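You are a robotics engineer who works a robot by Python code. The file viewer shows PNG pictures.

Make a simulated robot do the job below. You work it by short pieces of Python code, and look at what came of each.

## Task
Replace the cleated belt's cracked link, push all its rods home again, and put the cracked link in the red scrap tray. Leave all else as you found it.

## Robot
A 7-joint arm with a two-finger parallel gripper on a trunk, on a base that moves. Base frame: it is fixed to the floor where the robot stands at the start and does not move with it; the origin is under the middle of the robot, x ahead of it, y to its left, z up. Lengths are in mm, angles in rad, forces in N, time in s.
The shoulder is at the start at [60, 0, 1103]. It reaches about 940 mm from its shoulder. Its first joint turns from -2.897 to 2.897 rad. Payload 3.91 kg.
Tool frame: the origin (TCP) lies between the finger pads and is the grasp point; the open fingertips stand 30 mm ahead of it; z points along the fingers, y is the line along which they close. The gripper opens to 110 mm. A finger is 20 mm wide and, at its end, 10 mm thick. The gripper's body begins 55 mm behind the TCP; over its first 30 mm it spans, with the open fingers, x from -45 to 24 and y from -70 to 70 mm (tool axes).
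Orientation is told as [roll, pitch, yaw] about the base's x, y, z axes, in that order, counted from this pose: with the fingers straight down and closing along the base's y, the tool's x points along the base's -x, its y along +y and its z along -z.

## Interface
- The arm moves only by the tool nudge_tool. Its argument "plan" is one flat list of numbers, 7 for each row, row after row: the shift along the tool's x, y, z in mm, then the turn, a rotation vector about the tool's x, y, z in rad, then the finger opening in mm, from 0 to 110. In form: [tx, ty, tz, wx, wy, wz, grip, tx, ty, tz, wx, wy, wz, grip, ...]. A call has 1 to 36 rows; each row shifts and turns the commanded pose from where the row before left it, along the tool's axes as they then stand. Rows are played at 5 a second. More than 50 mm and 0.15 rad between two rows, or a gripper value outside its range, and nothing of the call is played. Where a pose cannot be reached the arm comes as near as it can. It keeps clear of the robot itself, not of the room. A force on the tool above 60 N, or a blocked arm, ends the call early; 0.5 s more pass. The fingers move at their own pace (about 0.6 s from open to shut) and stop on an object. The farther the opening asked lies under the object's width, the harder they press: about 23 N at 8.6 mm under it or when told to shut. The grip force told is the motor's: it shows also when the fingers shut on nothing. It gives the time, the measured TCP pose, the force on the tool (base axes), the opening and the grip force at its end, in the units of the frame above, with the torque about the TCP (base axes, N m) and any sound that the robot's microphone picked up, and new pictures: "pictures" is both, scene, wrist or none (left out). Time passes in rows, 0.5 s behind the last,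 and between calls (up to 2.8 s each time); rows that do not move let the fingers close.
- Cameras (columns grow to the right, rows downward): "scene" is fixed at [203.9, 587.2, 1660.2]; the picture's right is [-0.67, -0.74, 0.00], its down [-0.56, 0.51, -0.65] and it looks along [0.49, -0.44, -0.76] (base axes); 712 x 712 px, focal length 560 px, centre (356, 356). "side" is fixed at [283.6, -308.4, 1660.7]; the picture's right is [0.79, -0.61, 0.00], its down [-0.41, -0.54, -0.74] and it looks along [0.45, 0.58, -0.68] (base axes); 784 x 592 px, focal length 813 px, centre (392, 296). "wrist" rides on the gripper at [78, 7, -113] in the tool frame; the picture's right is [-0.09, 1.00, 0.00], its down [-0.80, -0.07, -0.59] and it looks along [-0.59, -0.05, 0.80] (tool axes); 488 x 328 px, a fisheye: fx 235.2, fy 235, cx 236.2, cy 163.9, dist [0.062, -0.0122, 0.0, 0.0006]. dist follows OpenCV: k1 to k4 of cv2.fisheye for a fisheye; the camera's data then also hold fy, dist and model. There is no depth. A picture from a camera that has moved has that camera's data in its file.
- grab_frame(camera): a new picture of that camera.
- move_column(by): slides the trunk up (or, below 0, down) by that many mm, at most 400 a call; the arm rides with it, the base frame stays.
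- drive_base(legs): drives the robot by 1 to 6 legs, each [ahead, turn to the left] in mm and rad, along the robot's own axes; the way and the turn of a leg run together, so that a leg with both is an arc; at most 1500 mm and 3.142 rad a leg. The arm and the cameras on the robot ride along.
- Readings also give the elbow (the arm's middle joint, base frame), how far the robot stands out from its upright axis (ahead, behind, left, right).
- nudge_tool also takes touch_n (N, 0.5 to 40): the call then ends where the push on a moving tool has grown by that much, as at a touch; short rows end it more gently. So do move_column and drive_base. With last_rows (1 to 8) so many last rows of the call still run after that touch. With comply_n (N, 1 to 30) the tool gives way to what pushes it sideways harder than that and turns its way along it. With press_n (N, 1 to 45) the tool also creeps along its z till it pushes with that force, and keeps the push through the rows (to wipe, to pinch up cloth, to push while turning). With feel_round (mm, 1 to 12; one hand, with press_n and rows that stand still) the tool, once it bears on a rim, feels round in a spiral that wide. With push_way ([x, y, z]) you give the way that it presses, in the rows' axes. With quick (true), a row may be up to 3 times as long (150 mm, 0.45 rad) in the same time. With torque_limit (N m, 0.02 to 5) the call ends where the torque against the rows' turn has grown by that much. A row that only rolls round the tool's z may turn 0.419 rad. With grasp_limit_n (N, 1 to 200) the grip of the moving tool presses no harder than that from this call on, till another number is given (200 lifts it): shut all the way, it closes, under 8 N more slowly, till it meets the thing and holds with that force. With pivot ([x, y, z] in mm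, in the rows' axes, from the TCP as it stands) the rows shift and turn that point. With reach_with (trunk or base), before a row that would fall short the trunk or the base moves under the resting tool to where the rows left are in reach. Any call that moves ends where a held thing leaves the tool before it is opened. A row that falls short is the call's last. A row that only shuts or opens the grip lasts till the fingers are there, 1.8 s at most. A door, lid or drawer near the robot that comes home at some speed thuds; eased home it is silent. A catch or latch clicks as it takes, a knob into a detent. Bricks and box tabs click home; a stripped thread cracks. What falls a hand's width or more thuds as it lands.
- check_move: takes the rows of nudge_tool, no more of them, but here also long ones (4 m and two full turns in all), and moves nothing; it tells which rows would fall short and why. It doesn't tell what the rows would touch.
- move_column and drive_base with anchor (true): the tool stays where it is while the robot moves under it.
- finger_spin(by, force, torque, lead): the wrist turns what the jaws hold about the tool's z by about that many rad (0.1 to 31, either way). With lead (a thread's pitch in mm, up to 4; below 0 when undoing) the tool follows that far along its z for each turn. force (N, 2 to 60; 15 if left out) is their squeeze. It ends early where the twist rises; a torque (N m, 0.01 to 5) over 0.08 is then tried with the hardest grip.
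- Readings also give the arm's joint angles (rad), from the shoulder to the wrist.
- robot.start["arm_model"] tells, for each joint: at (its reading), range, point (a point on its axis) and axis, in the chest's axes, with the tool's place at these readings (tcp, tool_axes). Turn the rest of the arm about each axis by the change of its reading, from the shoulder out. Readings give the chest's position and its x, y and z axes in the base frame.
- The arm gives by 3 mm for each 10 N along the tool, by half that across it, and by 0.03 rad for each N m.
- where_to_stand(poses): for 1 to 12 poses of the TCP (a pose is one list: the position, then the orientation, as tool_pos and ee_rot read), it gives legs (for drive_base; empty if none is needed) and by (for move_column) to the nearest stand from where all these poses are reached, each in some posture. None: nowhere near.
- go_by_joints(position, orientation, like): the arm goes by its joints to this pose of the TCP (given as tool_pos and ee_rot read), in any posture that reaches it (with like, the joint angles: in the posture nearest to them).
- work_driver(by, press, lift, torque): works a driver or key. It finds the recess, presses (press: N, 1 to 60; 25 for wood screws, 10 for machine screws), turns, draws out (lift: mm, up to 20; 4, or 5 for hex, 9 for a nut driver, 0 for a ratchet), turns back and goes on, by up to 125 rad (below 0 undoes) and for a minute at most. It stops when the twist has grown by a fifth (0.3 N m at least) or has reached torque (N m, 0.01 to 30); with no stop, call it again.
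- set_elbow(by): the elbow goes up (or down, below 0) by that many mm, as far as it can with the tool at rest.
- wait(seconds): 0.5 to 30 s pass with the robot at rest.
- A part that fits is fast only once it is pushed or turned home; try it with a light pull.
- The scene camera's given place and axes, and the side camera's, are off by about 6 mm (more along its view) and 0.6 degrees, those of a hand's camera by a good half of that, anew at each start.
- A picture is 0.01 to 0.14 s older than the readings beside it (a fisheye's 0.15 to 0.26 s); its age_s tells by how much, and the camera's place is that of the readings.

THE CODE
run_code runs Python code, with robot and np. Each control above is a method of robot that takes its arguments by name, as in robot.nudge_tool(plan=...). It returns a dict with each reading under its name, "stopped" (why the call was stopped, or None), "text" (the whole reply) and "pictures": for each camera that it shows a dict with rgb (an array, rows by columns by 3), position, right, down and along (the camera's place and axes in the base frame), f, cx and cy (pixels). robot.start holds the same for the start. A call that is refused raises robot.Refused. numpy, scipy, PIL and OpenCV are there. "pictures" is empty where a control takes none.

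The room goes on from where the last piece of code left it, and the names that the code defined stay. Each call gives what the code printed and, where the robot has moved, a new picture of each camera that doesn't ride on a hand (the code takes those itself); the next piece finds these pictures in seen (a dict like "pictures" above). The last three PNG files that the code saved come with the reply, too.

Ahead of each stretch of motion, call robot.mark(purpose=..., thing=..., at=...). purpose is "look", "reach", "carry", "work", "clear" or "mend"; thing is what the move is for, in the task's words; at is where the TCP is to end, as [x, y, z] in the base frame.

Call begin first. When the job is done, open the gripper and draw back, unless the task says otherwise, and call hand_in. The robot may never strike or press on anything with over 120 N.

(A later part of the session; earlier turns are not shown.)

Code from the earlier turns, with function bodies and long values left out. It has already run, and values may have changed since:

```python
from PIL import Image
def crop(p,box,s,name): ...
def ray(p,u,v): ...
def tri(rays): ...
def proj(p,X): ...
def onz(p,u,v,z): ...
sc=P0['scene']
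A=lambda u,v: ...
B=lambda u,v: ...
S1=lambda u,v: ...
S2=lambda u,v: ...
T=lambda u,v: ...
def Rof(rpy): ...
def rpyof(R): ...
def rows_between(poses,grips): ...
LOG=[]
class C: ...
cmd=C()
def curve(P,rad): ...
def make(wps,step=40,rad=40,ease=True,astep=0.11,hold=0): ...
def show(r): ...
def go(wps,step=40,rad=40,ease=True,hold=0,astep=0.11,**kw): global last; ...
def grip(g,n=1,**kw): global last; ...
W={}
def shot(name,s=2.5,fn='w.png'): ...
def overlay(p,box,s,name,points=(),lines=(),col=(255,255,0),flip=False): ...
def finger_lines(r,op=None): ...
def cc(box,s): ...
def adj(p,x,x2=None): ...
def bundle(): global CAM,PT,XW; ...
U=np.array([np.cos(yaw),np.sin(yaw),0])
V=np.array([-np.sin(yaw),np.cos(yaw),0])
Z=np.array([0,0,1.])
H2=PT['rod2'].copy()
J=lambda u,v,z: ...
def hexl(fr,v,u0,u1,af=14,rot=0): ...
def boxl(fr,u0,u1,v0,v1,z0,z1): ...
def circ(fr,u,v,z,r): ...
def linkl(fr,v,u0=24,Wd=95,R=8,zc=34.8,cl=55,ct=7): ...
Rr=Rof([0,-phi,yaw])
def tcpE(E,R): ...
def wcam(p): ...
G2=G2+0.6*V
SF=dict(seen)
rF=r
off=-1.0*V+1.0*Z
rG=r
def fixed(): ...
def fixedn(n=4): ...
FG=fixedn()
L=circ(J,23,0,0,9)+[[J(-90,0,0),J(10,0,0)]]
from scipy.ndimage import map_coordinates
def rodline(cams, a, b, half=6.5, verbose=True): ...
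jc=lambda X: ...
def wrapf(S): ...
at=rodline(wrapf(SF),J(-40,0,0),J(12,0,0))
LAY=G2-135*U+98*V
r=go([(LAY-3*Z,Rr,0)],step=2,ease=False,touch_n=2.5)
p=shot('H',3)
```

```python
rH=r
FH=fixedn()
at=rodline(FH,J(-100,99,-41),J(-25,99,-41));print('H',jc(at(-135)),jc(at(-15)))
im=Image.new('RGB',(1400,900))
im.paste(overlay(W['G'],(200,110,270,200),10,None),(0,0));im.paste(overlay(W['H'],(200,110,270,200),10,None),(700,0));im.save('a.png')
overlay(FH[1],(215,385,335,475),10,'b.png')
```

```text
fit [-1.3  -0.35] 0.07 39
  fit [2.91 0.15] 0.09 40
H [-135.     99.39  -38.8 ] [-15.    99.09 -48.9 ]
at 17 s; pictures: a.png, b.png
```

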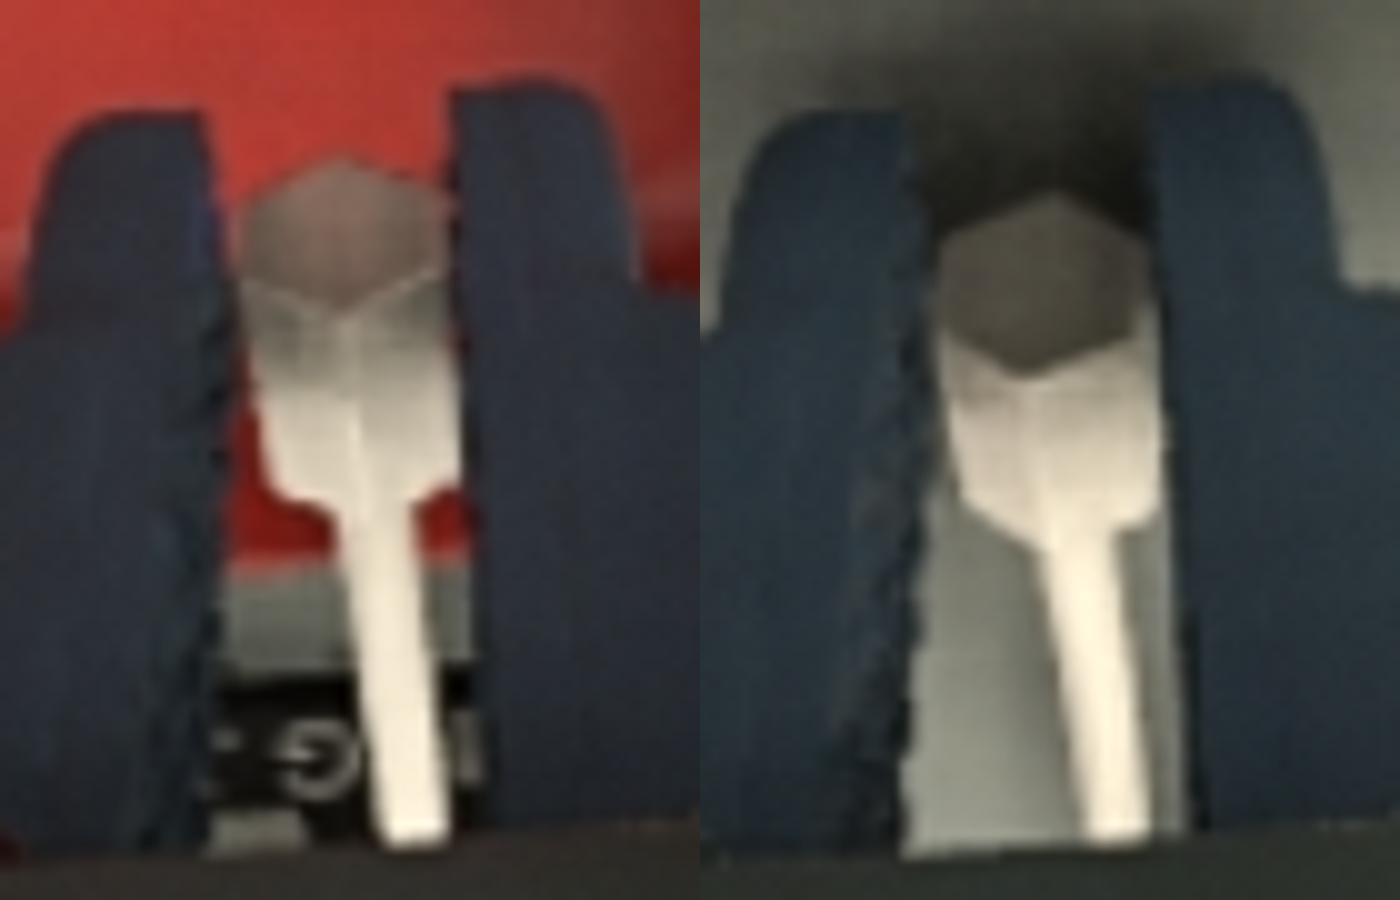

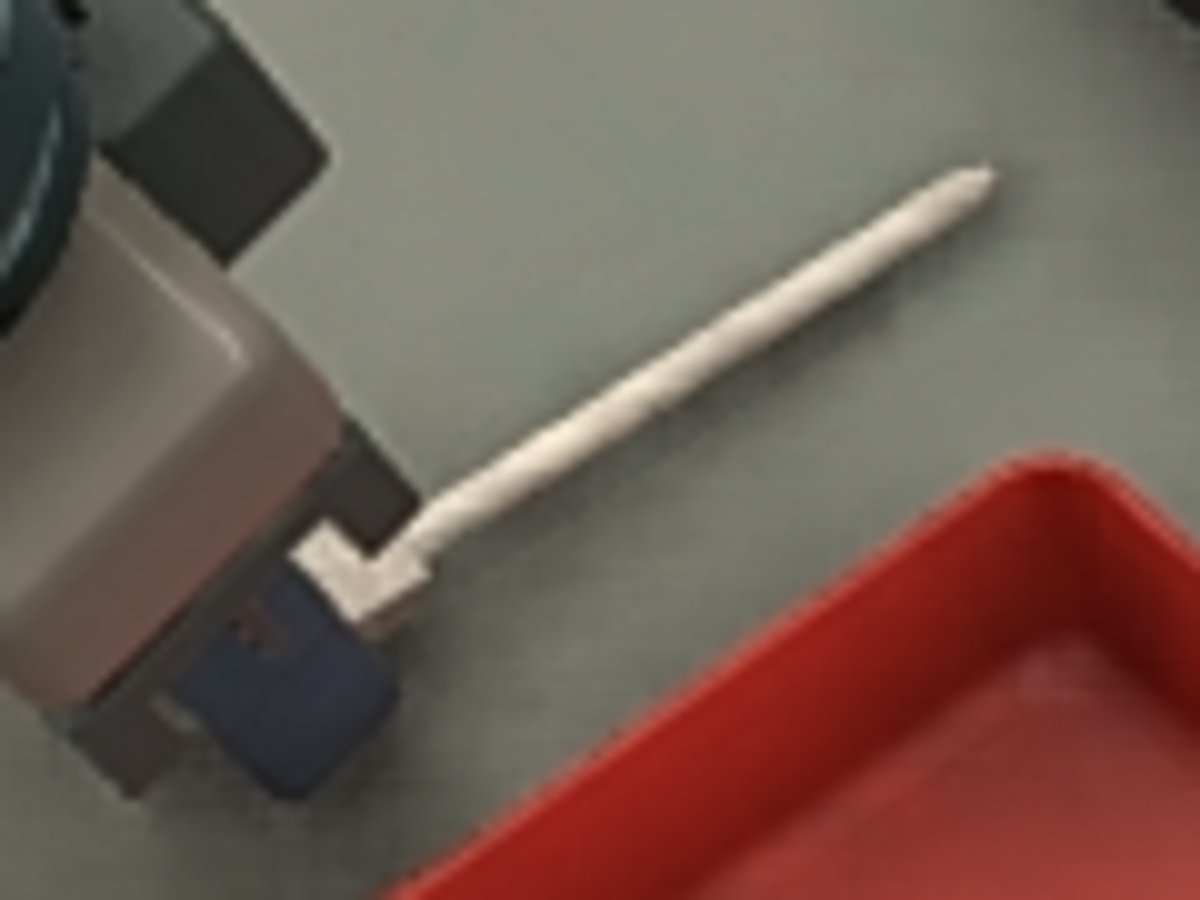

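```python
robot.mark(purpose="clear",thing="the pulled rod",at=[float(x) for x in cmd.p+60*Z])
r=grip(32,2)
G3=tcpE(J(3.3,-50.8+.6,-6.0),Rr)
robot.mark(purpose="reach",thing="the rod right of the cracked link",at=[float(x) for x in G3])
r=go([(cmd.p+85*Z+5*U,Rr,32),(G3-Rr[:,2]*55,Rr,32),(G3-Rr[:,2]*22,Rr,32)],step=40,rad=40)
p=shot('I',3)
L=hexl(J,-50.8,0,22)+hexl(J,50.8,0,22)+circ(J,22.5,0,0,9)+circ(J,22.5,0,0,3.5)+linkl(J,-25.4,u0=22.5,Wd=100,R=9)+linkl(J,-76.2,u0=22.5,Wd=100,R=9)
overlay(wcam(p),(140,70,340,200),7,'w.png',lines=L+finger_lines(r))
```

```text
t 17.7 stop None pos [499.1 302.5 854.3] rot [-0.001, -0.315, 0.128] F [0.1, 0.8, -0.3] M [0.02, -0.06, 0.02] open 31.9 0.0
   cmd [500.  300.9 854.2] [ 0.    -0.314  0.128] d [-0.9  1.6  0.1]
    mean force: [-0.16, -0.05, 0.4]
    joint angles: [-1.241, 0.688, -0.377, 2.276, -0.038, 0.0, 0.88]
    joints allow a turn about the tool's z of: [4.887, -6.283]
t 20.0 stop None pos [645.3 168.8 916.9] rot [-0.001, -0.315, 0.128] F [-0.7, -0.4, 0.7] M [0.02, -0.03, -0.04] open 31.9 0.1
   cmd [646.  169.7 917.2] [ 0.    -0.314  0.128] d [-0.7 -0.9 -0.3]
    joint angles: [-0.534, 0.532, -0.15, 2.175, -0.099, 0.138, 0.386]
    joints allow a turn about the tool's z of: [3.84, -4.538]
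at 20 s; pictures: scene, side, w.png
```

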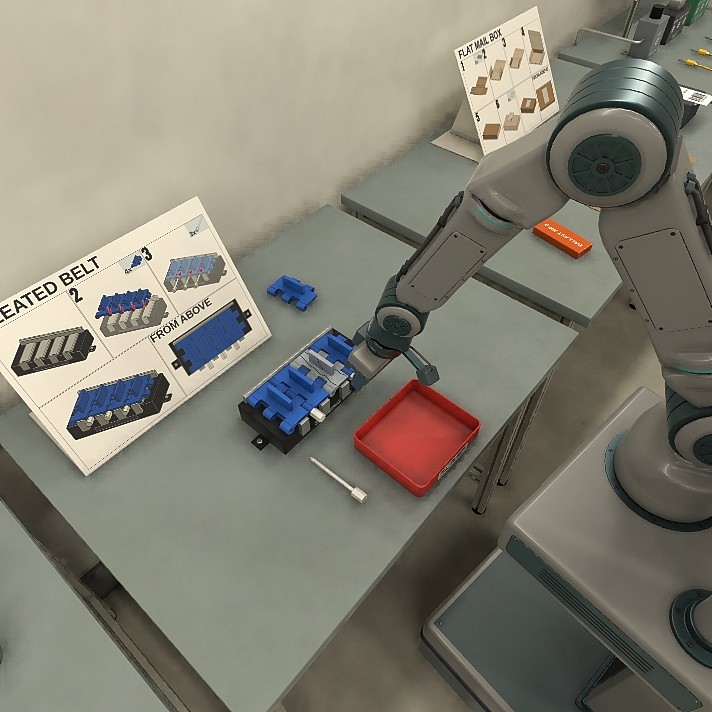

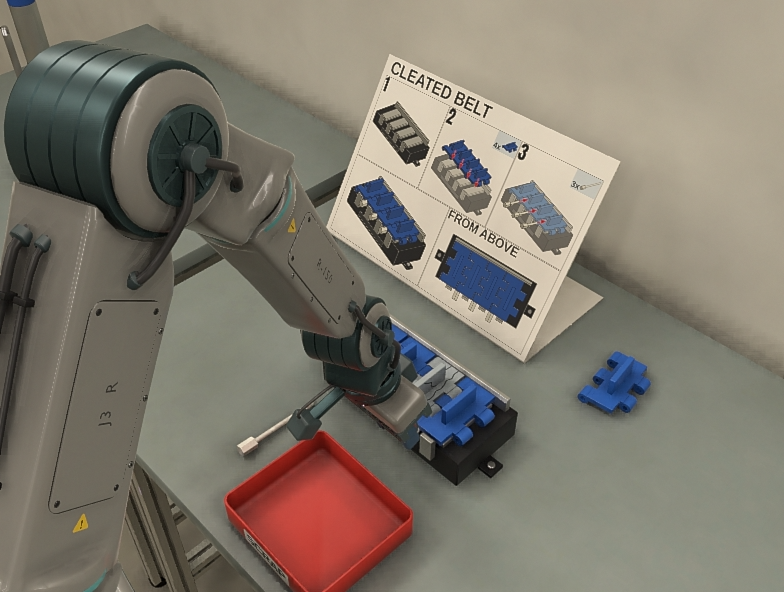

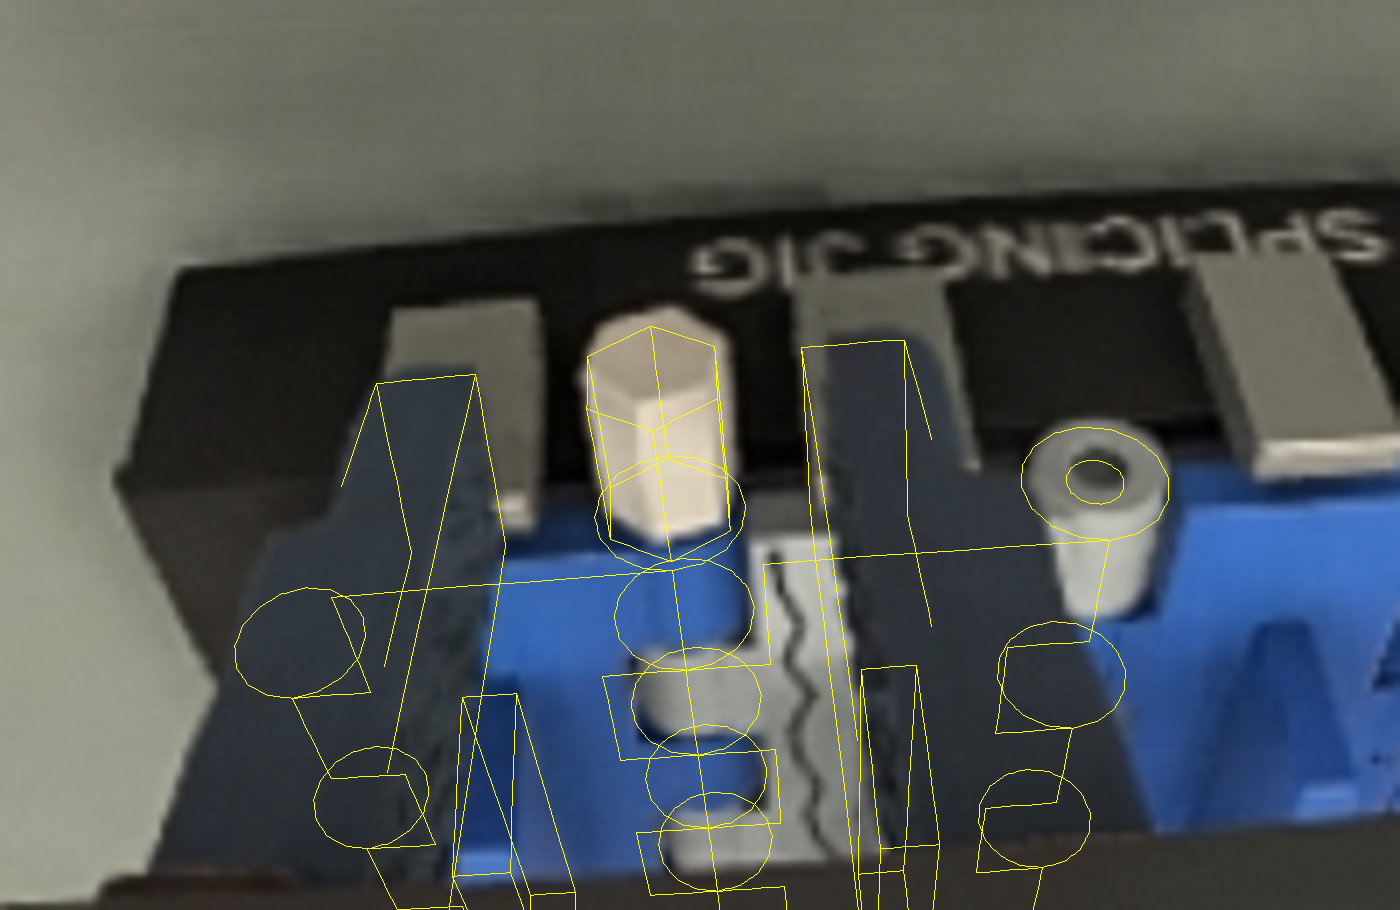

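```python
rI=r
Ls=[]
for v in(-76.2,-25.4,25.4,76.2): Ls+=boxl(J,15.5,21,v-10,v+10,-28,3.5)
Ls+=[[PT['jigNR_top'],PT['jigNR_bot'],PT['jigNL_bot'],PT['jigNL_top']]]
overlay(wcam(W['I']),(145,85,385,200),6,'a.png',lines=Ls)
overlay(wcam(W['B']),(120,80,360,195),6,'b.png',lines=Ls)
overlay(wcam(W['I']),(205,105,265,195),13,'c.png')
```

```text
at 20 s; pictures: a.png, b.png, c.png
```

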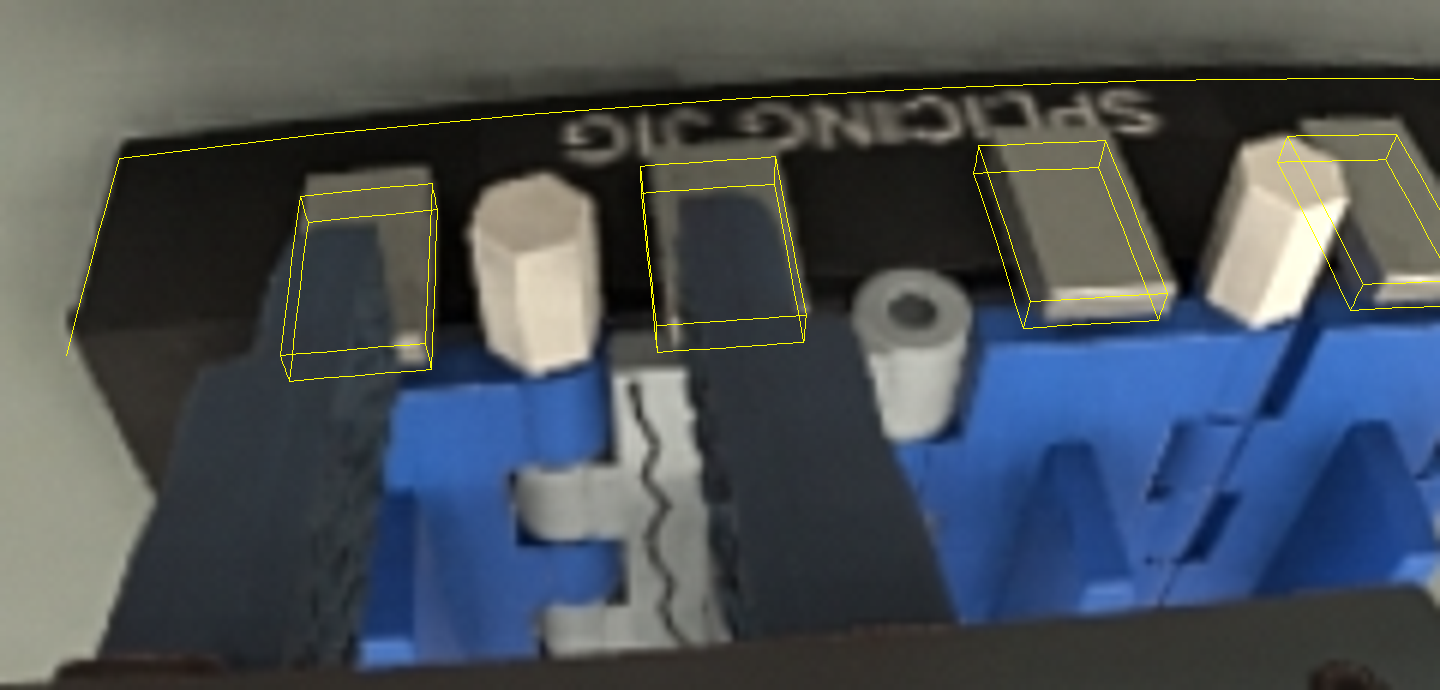

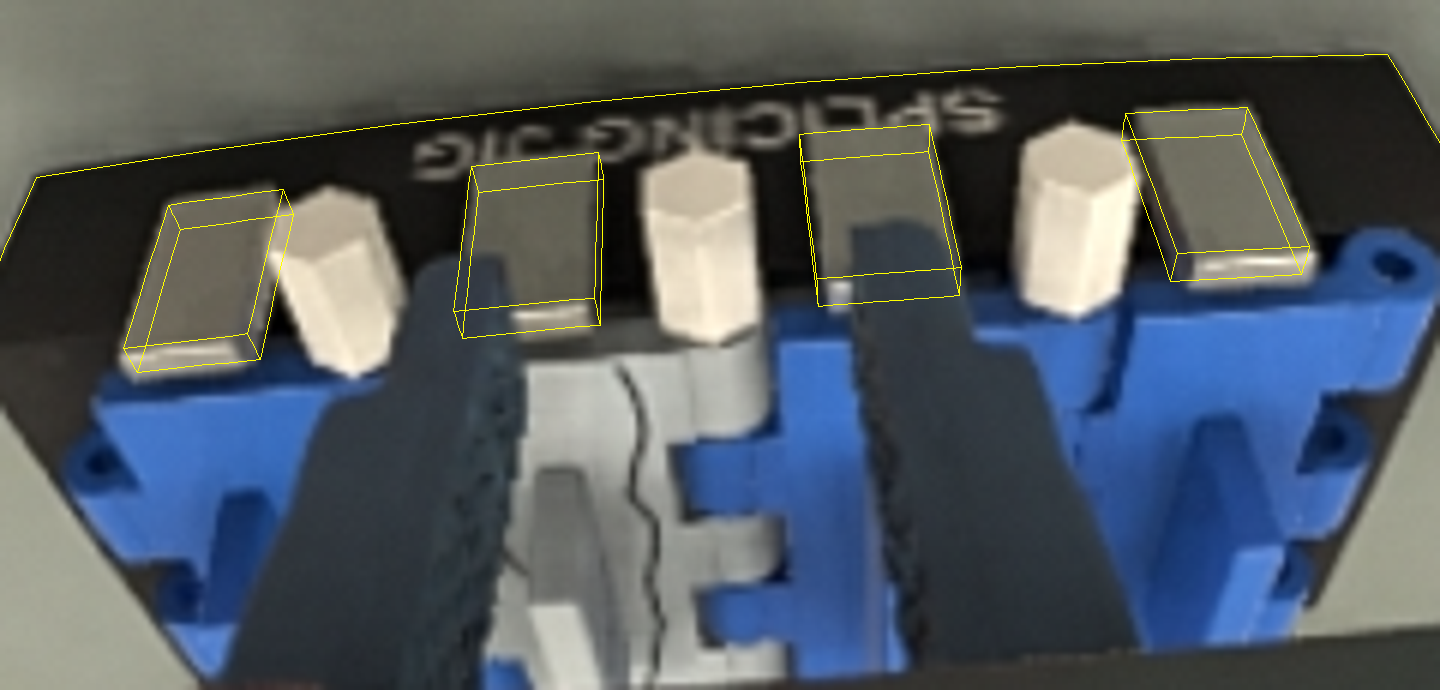

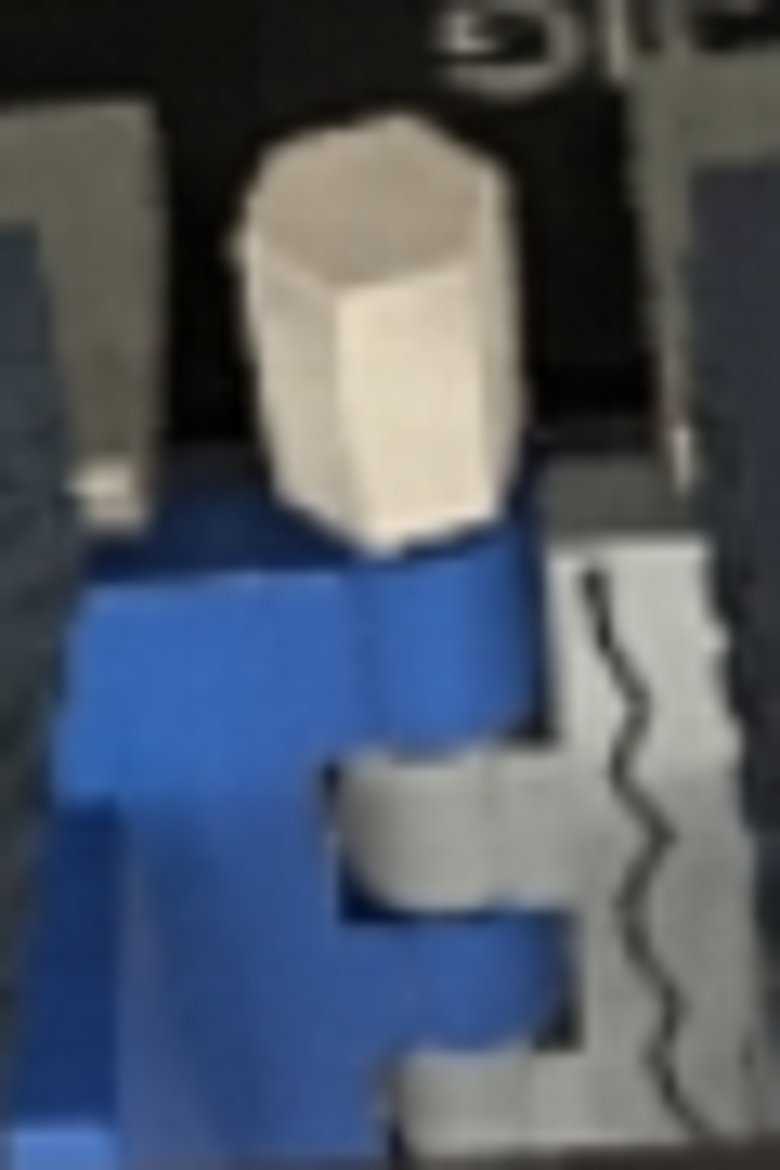

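```python
p=shot('I2');print(p['age_s'],p['position'],W['I']['position'])
overlay(wcam(W['I2']),(145,85,385,200),6,'w.png',lines=Ls+hexl(J,-50.8,0,22,rot=15))
```

```text
0.221 [ 534.8  162.8 1000.1] [ 534.8  162.8 1000.1]
at 20 s; pictures: w.png
```

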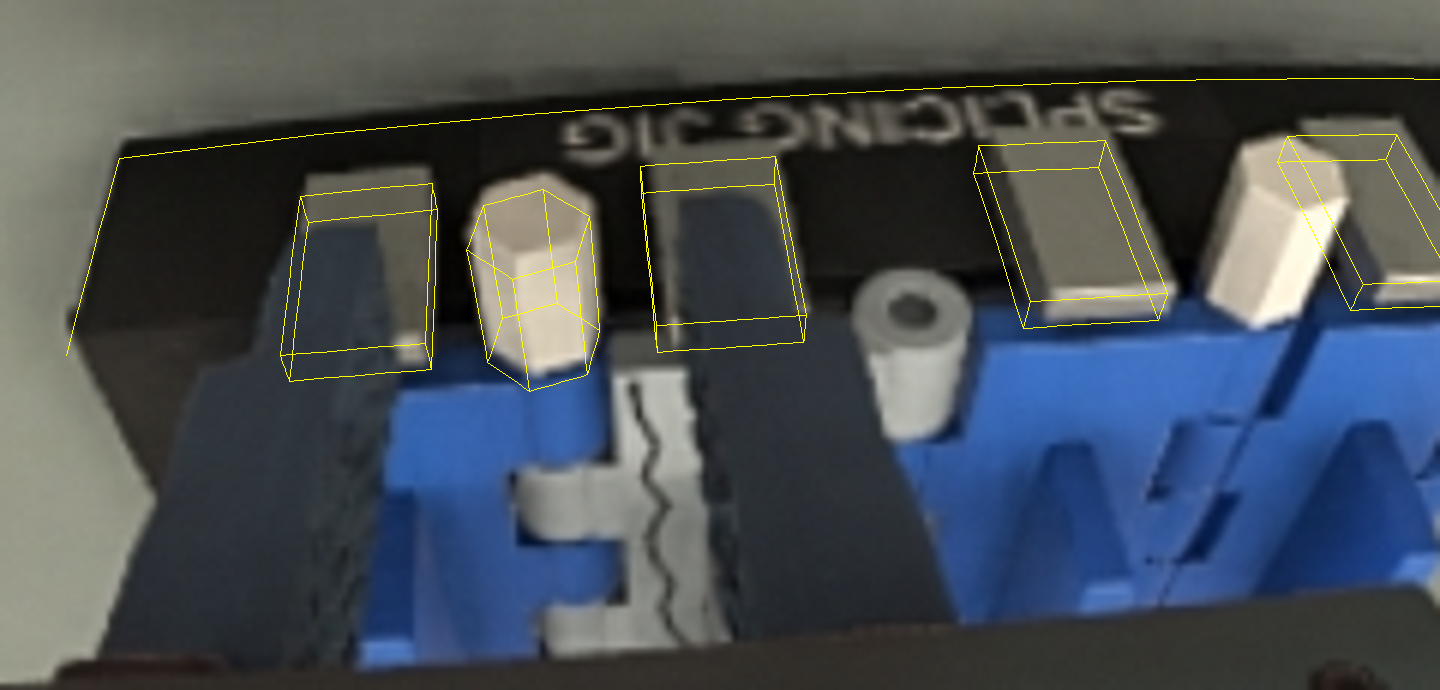

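```python
G3=G3-0.6*U
r=go([(G3,Rr,32)],step=10)
r=grip(0,4)
p=shot('K',3); rK=r
overlay(wcam(p),(140,70,340,200),7,'w.png',lines=hexl(J,-50.8,0,22)+Ls)
```

```text
t 21.3 stop None pos [651.8 170.4 895.7] rot [-0.001, -0.315, 0.128] F [0.2, 0.0, -0.7] M [0.0, -0.01, 0.0] open 31.9 0.0
   cmd [652.2 170.5 896.3] [ 0.    -0.314  0.128] d [-0.4 -0.1 -0.6]
    joint angles: [-0.527, 0.59, -0.145, 2.154, -0.098, 0.099, 0.386]
    joints allow a turn about the tool's z of: [4.014, -4.538]
t 22.4 stop None pos [651.8 170.5 895.5] rot [-0.001, -0.315, 0.128] F [-1.0, 0.4, -0.2] M [0.01, -0.02, 0.02] open 14.8 23.0
   cmd [652.2 170.5 896.3] [ 0.    -0.314  0.128] d [-0.4  0.  -0.8]
    mean force: [0.19, 0.02, 0.01]
    joint angles: [-0.529, 0.59, -0.147, 2.154, -0.096, 0.099, 0.386]
    joints allow a turn about the tool's z of: [4.014, -4.538]
at 22 s; pictures: scene, side, w.png
```

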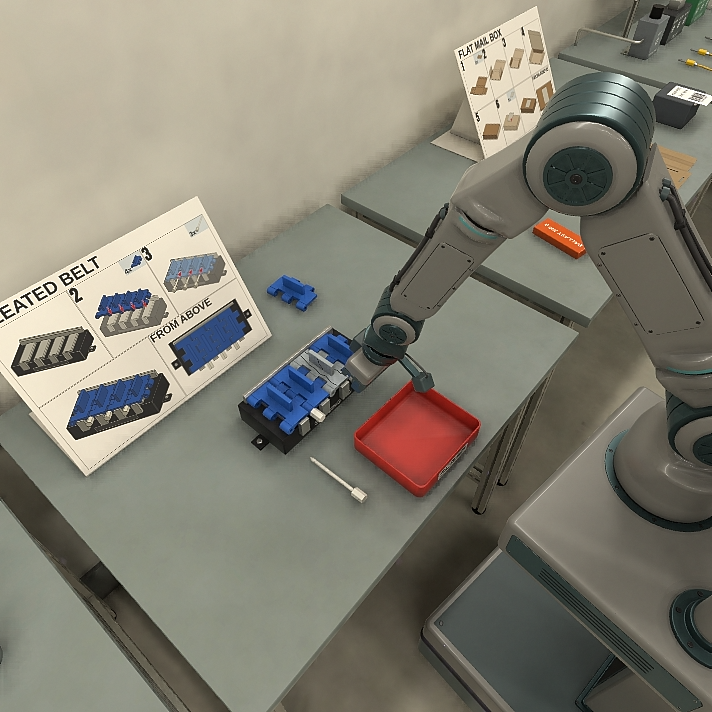

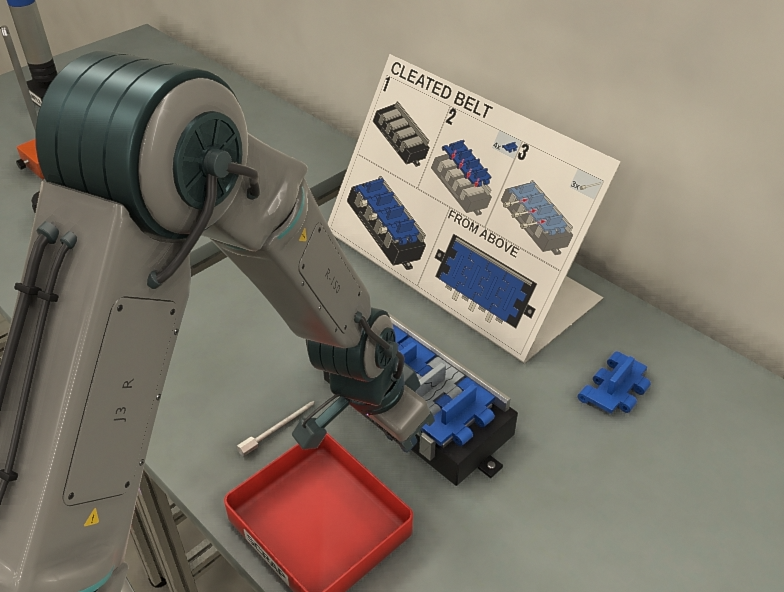

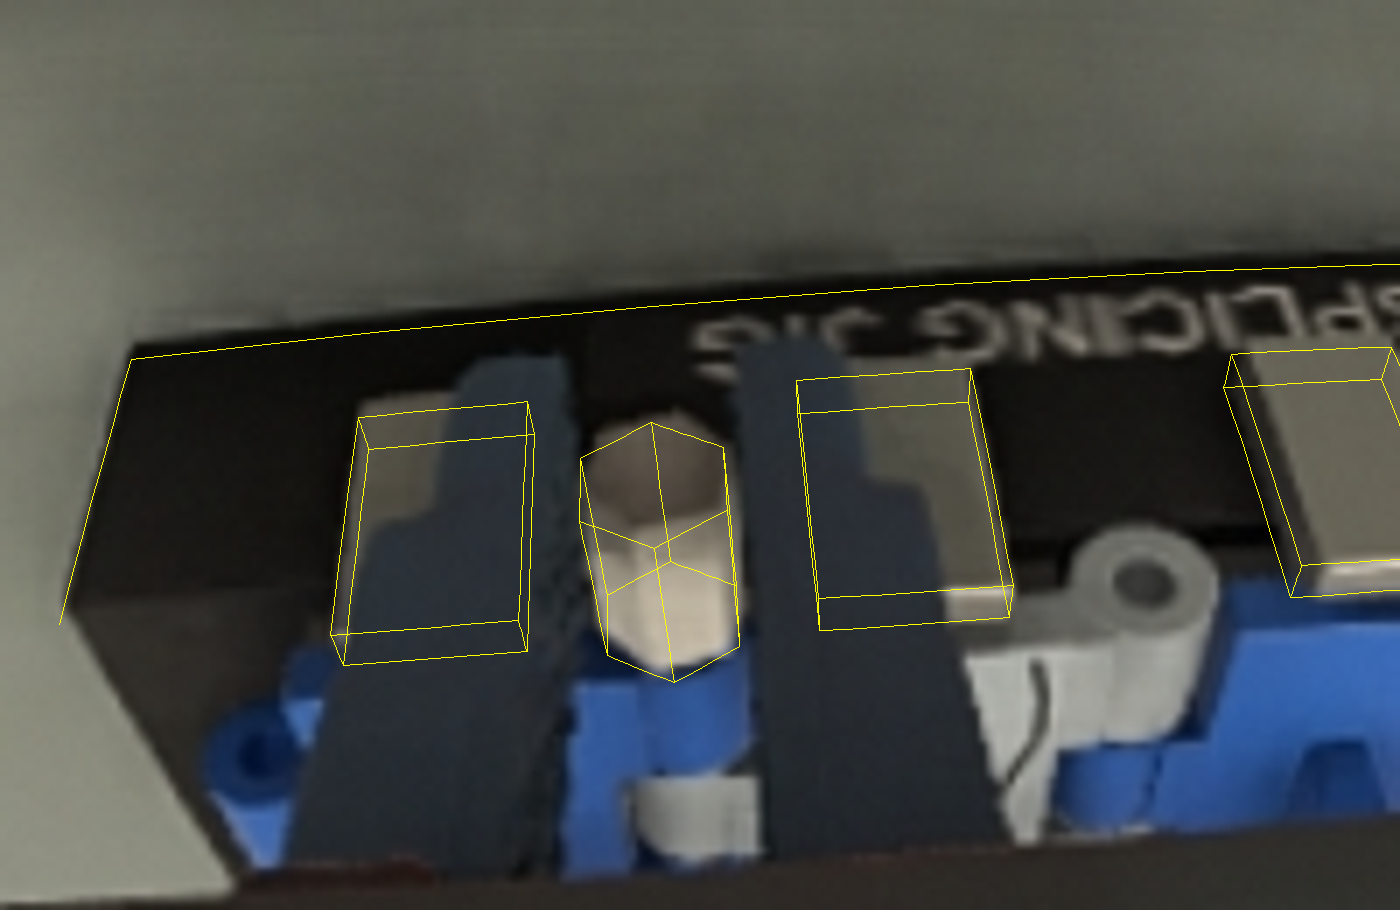

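```python
def rimpts(p,cols,rows):
    im=p['rgb'].astype(float);red=im[...,0]-(im[...,1]+im[...,2])/2;out=[]
    for c in cols:
        col=red[rows[0]:rows[1],c];idx=np.where(col>45)[0]
        if len(idx)==0: continue
        i=idx[-1]
        if i+1>=len(col):continue
        out.append((c,rows[0]+i+(col[i]-45)/(col[i]-col[i+1])))
    return out
sets={'A':rimpts(W['A'],range(150,280,8),(0,90)),'B':rimpts(W['B'],range(85,255,8),(0,90)),'F':rimpts(W['F'],range(110,185,8),(60,185)),'G':rimpts(W['G'],range(125,180,6),(60,185))}
for z in (855,858,861,864):
    print(z,{k:np.round(np.polyval(np.polyfit(*np.array([jc(onz(wcam(W[k]),u,v,z))[[1,0]] for u,v in s]).T,1),-50.8),1) for k,s in sets.items()})
print(tri([ray(CAM['scene'],*T(90,415)),ray(CAM['side'],*B(85,680))]))
overlay(FG[1],(215,420,425,592),6,'a.png');overlay(sc,(340,365,495,505),8,'b.png')
```

```text
855 {'A': np.float64(-51.3), 'B': np.float64(-52.9), 'F': np.float64(-50.3), 'G': np.float64(-44.6)}
858 {'A': np.float64(-53.0), 'B': np.float64(-54.2), 'F': np.float64(-53.7), 'G': np.float64(-48.9)}
861 {'A': np.float64(-54.6), 'B': np.float64(-55.6), 'F': np.float64(-57.2), 'G': np.float64(-53.1)}
864 {'A': np.float64(-56.2), 'B': np.float64(-56.9), 'F': np.float64(-60.7), 'G': np.float64(-57.3)}
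(array([591.56222559, 245.27907364, 861.3074363 ]), [np.float64(0.47768844792504295), np.float64(0.4776884479250648)])
at 22 s; pictures: a.png, b.png
```

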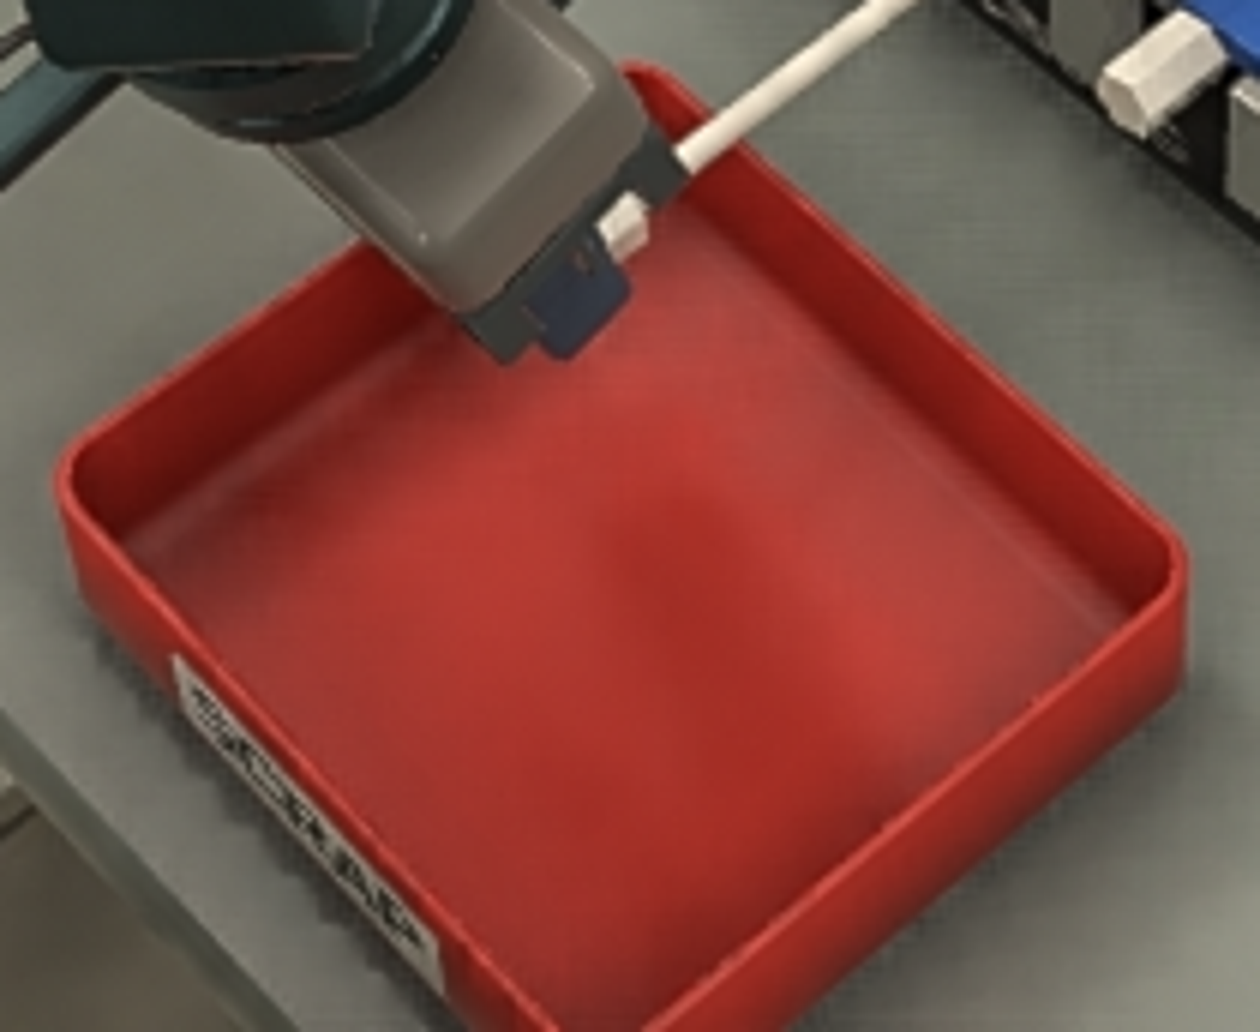

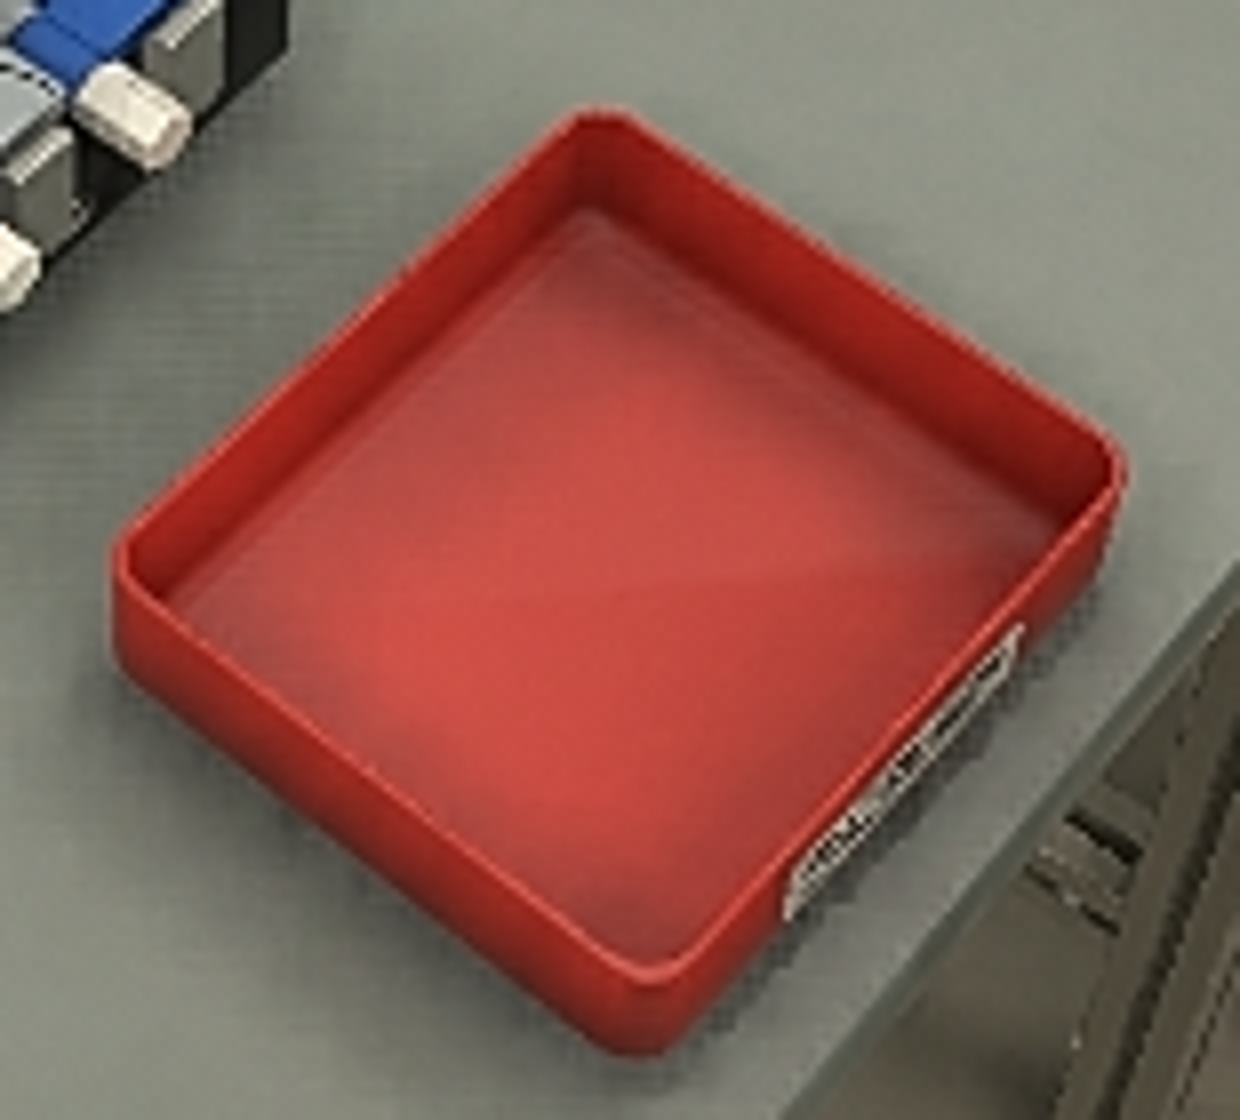

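```python
robot.mark(purpose="work",thing="pull the right rod clear of the cracked link",at=[float(x) for x in G3-80*U])
r=go([(G3-16*U+.5*Z-.3*V,Rr,0)],step=4,ease=False,touch_n=28)
if not r['stopped']:
    r=go([(G3-43*U+2.2*Z-.5*V,Rr,0)],step=9,hold=1)
p=shot('L',3)
overlay(wcam(p),(140,70,340,200),7,'w.png',lines=hexl(J,-50.8,-43,-21)+Ls+[[J(-55.5,-100,-12.7),J(-55.5,0,-12.7)]])
FL=fixedn(2)
at=rodline(FL,J(-8,-50.8,1),J(14,-50.8,1),half=5);print('L',jc(at(-43)),jc(at(22)),jc(np.array(r['tool_pos'])),jc(np.array(rK['tool_pos'])))
overlay(FL[1],(345,405,445,485),11,'b.png',lines=finger_lines(r))
```

```text
t 24.1 stop None pos [635.4 167.  896.8] rot [-0.002, -0.317, 0.132] F [0.8, 0.3, 0.8] M [0.02, -0.05, 0.03] open 14.8 23.2
   cmd [636.3 168.1 896.8] [ 0.    -0.314  0.128] d [-0.9 -1.1  0. ]
    joint angles: [-0.55, 0.571, -0.159, 2.204, -0.094, 0.07, 0.391]
    joints allow a turn about the tool's z of: [4.014, -4.538]
t 25.3 stop None pos [610.  165.  898.2] rot [-0.002, -0.318, 0.128] F [0.0, 0.4, -0.1] M [0.02, 0.01, 0.0] open 14.8 23.2
   cmd [609.6 164.5 898.5] [ 0.    -0.314  0.128] d [ 0.4  0.5 -0.3]
    joint angles: [-0.6, 0.534, -0.192, 2.288, -0.086, 0.026, 0.407]
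    joints allow a turn about the tool's z of: [4.014, -4.712]
  fit [-0.07  0.89] 0.06 34
  fit [ 0.78 -0.7 ] 0.3 31
L [-43.   -50.43   4.99] [ 22.   -51.86   1.99] [-49.09 -50.22  24.45] [ -6.93 -50.11  21.75]
at 25 s; pictures: scene, side, w.png, b.png
```

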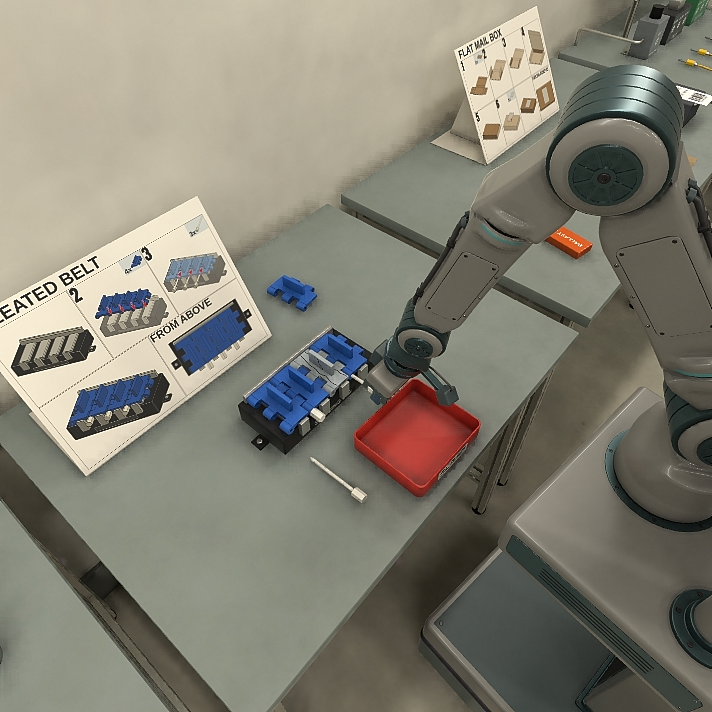

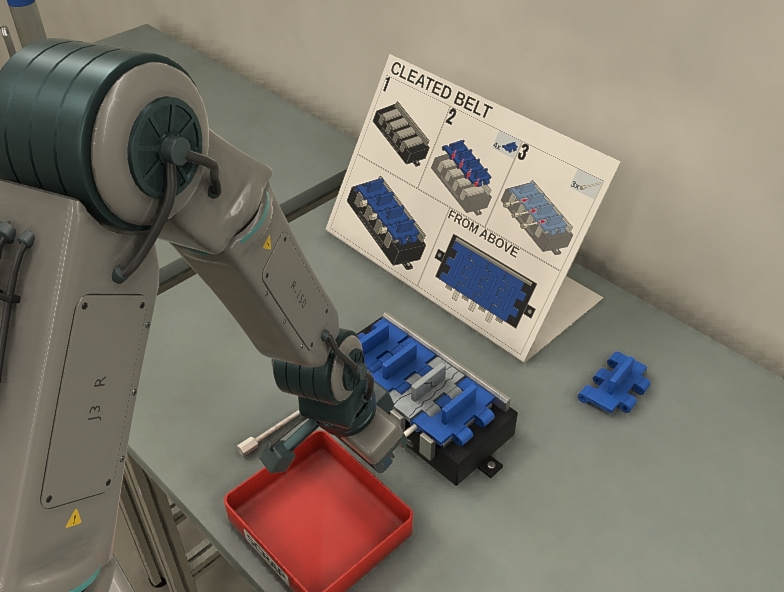

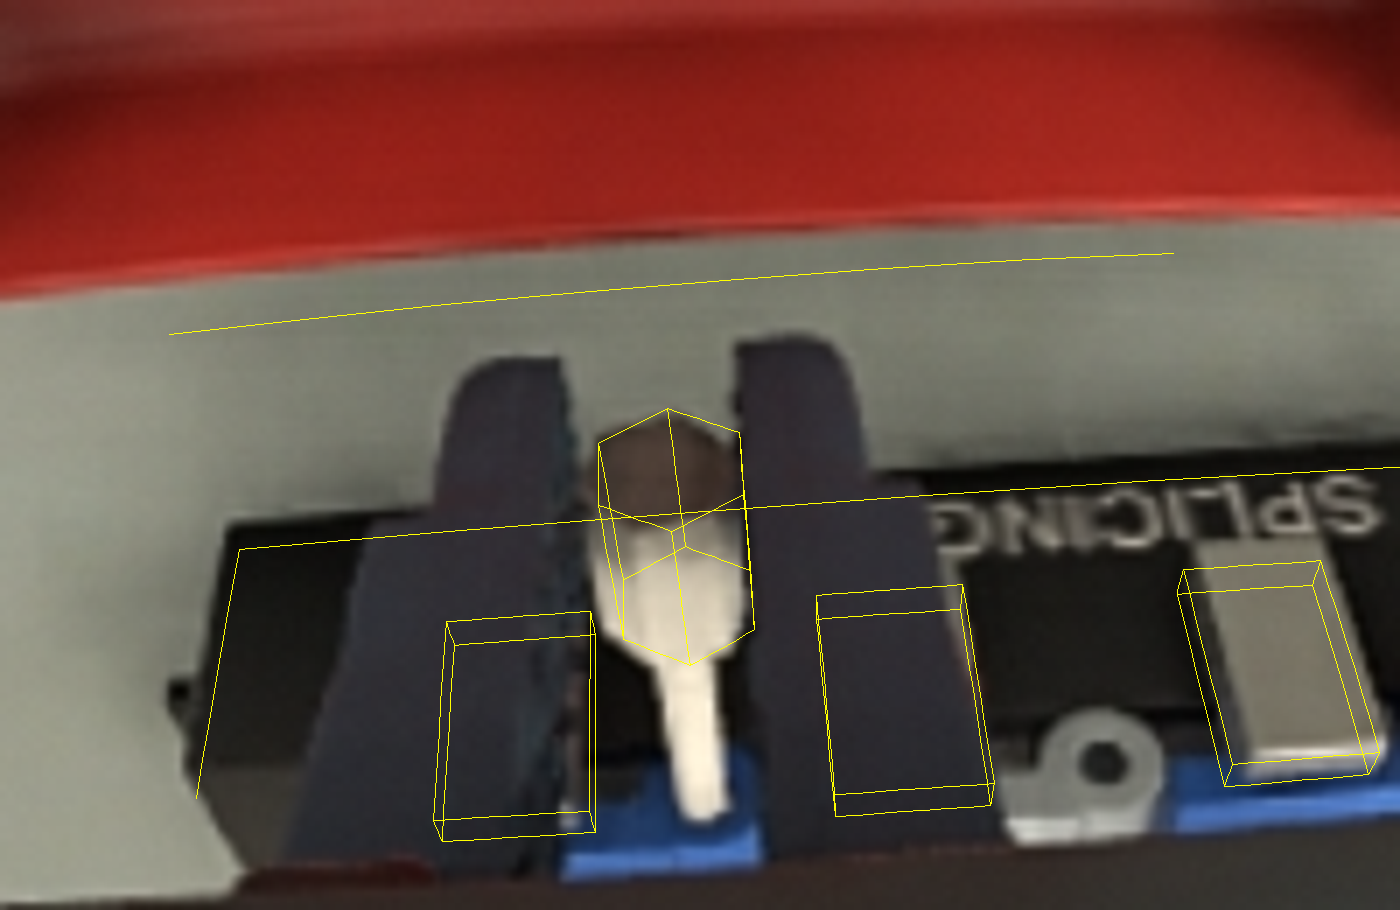

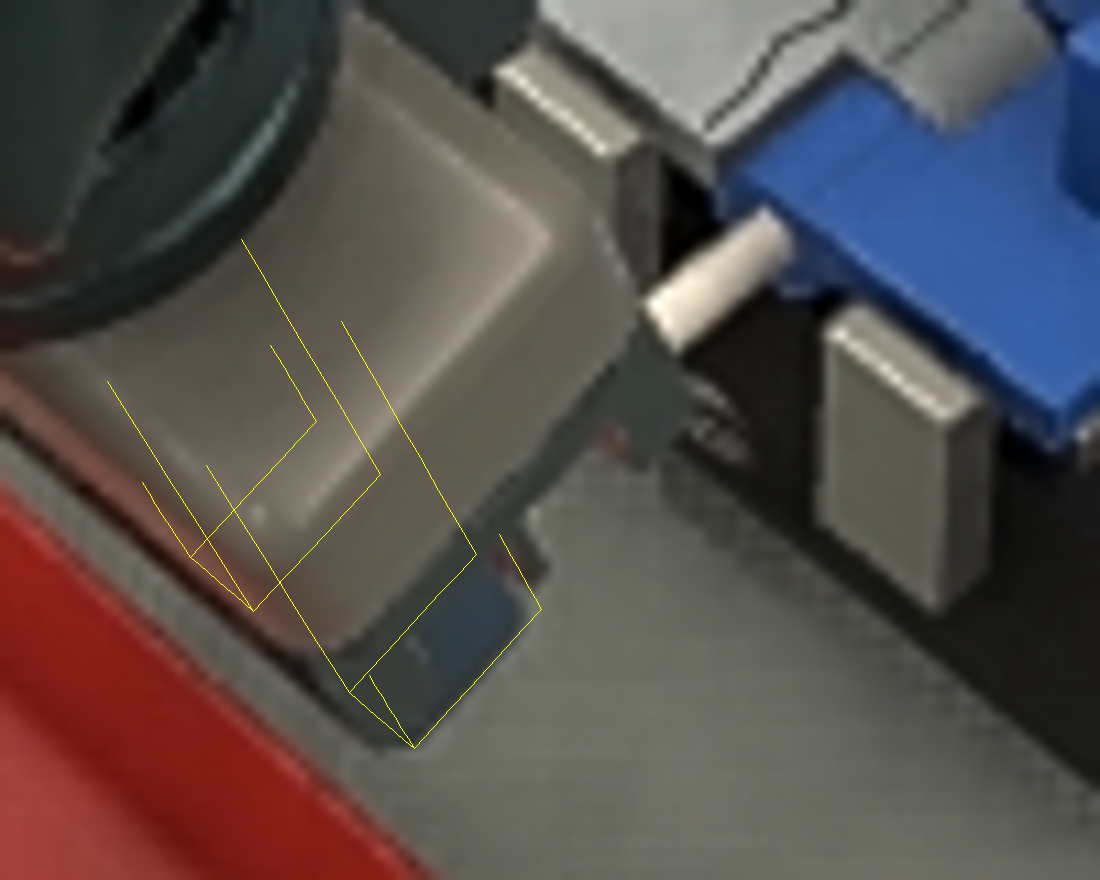

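```python
r=go([(G3-80*U+1.8*Z-.5*V,Rr,0)],step=9,hold=1)
p=shot('M',3); rM=r
overlay(wcam(p),(140,70,340,200),7,'w.png',lines=hexl(J,-50.8,-80,-58)+Ls)
FM=fixedn(3)
at=rodline(FM,J(-35,-50.8,1),J(14,-50.8,1),half=5);print('M',jc(at(-80)),jc(at(22)),jc(np.array(r['tool_pos'])),jc(np.array(rK['tool_pos'])))
L=hexl(J,-50.8,-80,-58)+circ(J,22.5,-50.8,0,9)+linkl(J,-76.2,u0=22.5,Wd=100,R=9)
overlay(FM[1],(340,385,480,495),9,'b.png',lines=L)
overlay(FM[0],(320,330,410,410),12,'a.png',lines=L)
```

```text
t 26.8 stop None pos [572.  159.6 898.1] rot [-0.002, -0.318, 0.128] F [-0.1, 0.5, -0.3] M [0.03, 0.0, 0.01] open 14.8 23.4
   cmd [572.9 159.7 898.1] [ 0.    -0.314  0.128] d [-0.9 -0.1  0. ]
    joint angles: [-0.681, 0.496, -0.239, 2.398, -0.065, -0.038, 0.422]
    joints allow a turn about the tool's z of: [4.189, -4.887]
  fit [-0.69  1.14] 0.07 40
  fit [ 0.32 -0.06] 0.07 39
M [-80.   -52.25   4.54] [ 22.   -51.36   1.23] [-87.47 -50.71  24.35] [ -6.93 -50.11  21.75]
at 27 s; pictures: scene, side, w.png, b.png, a.png
```

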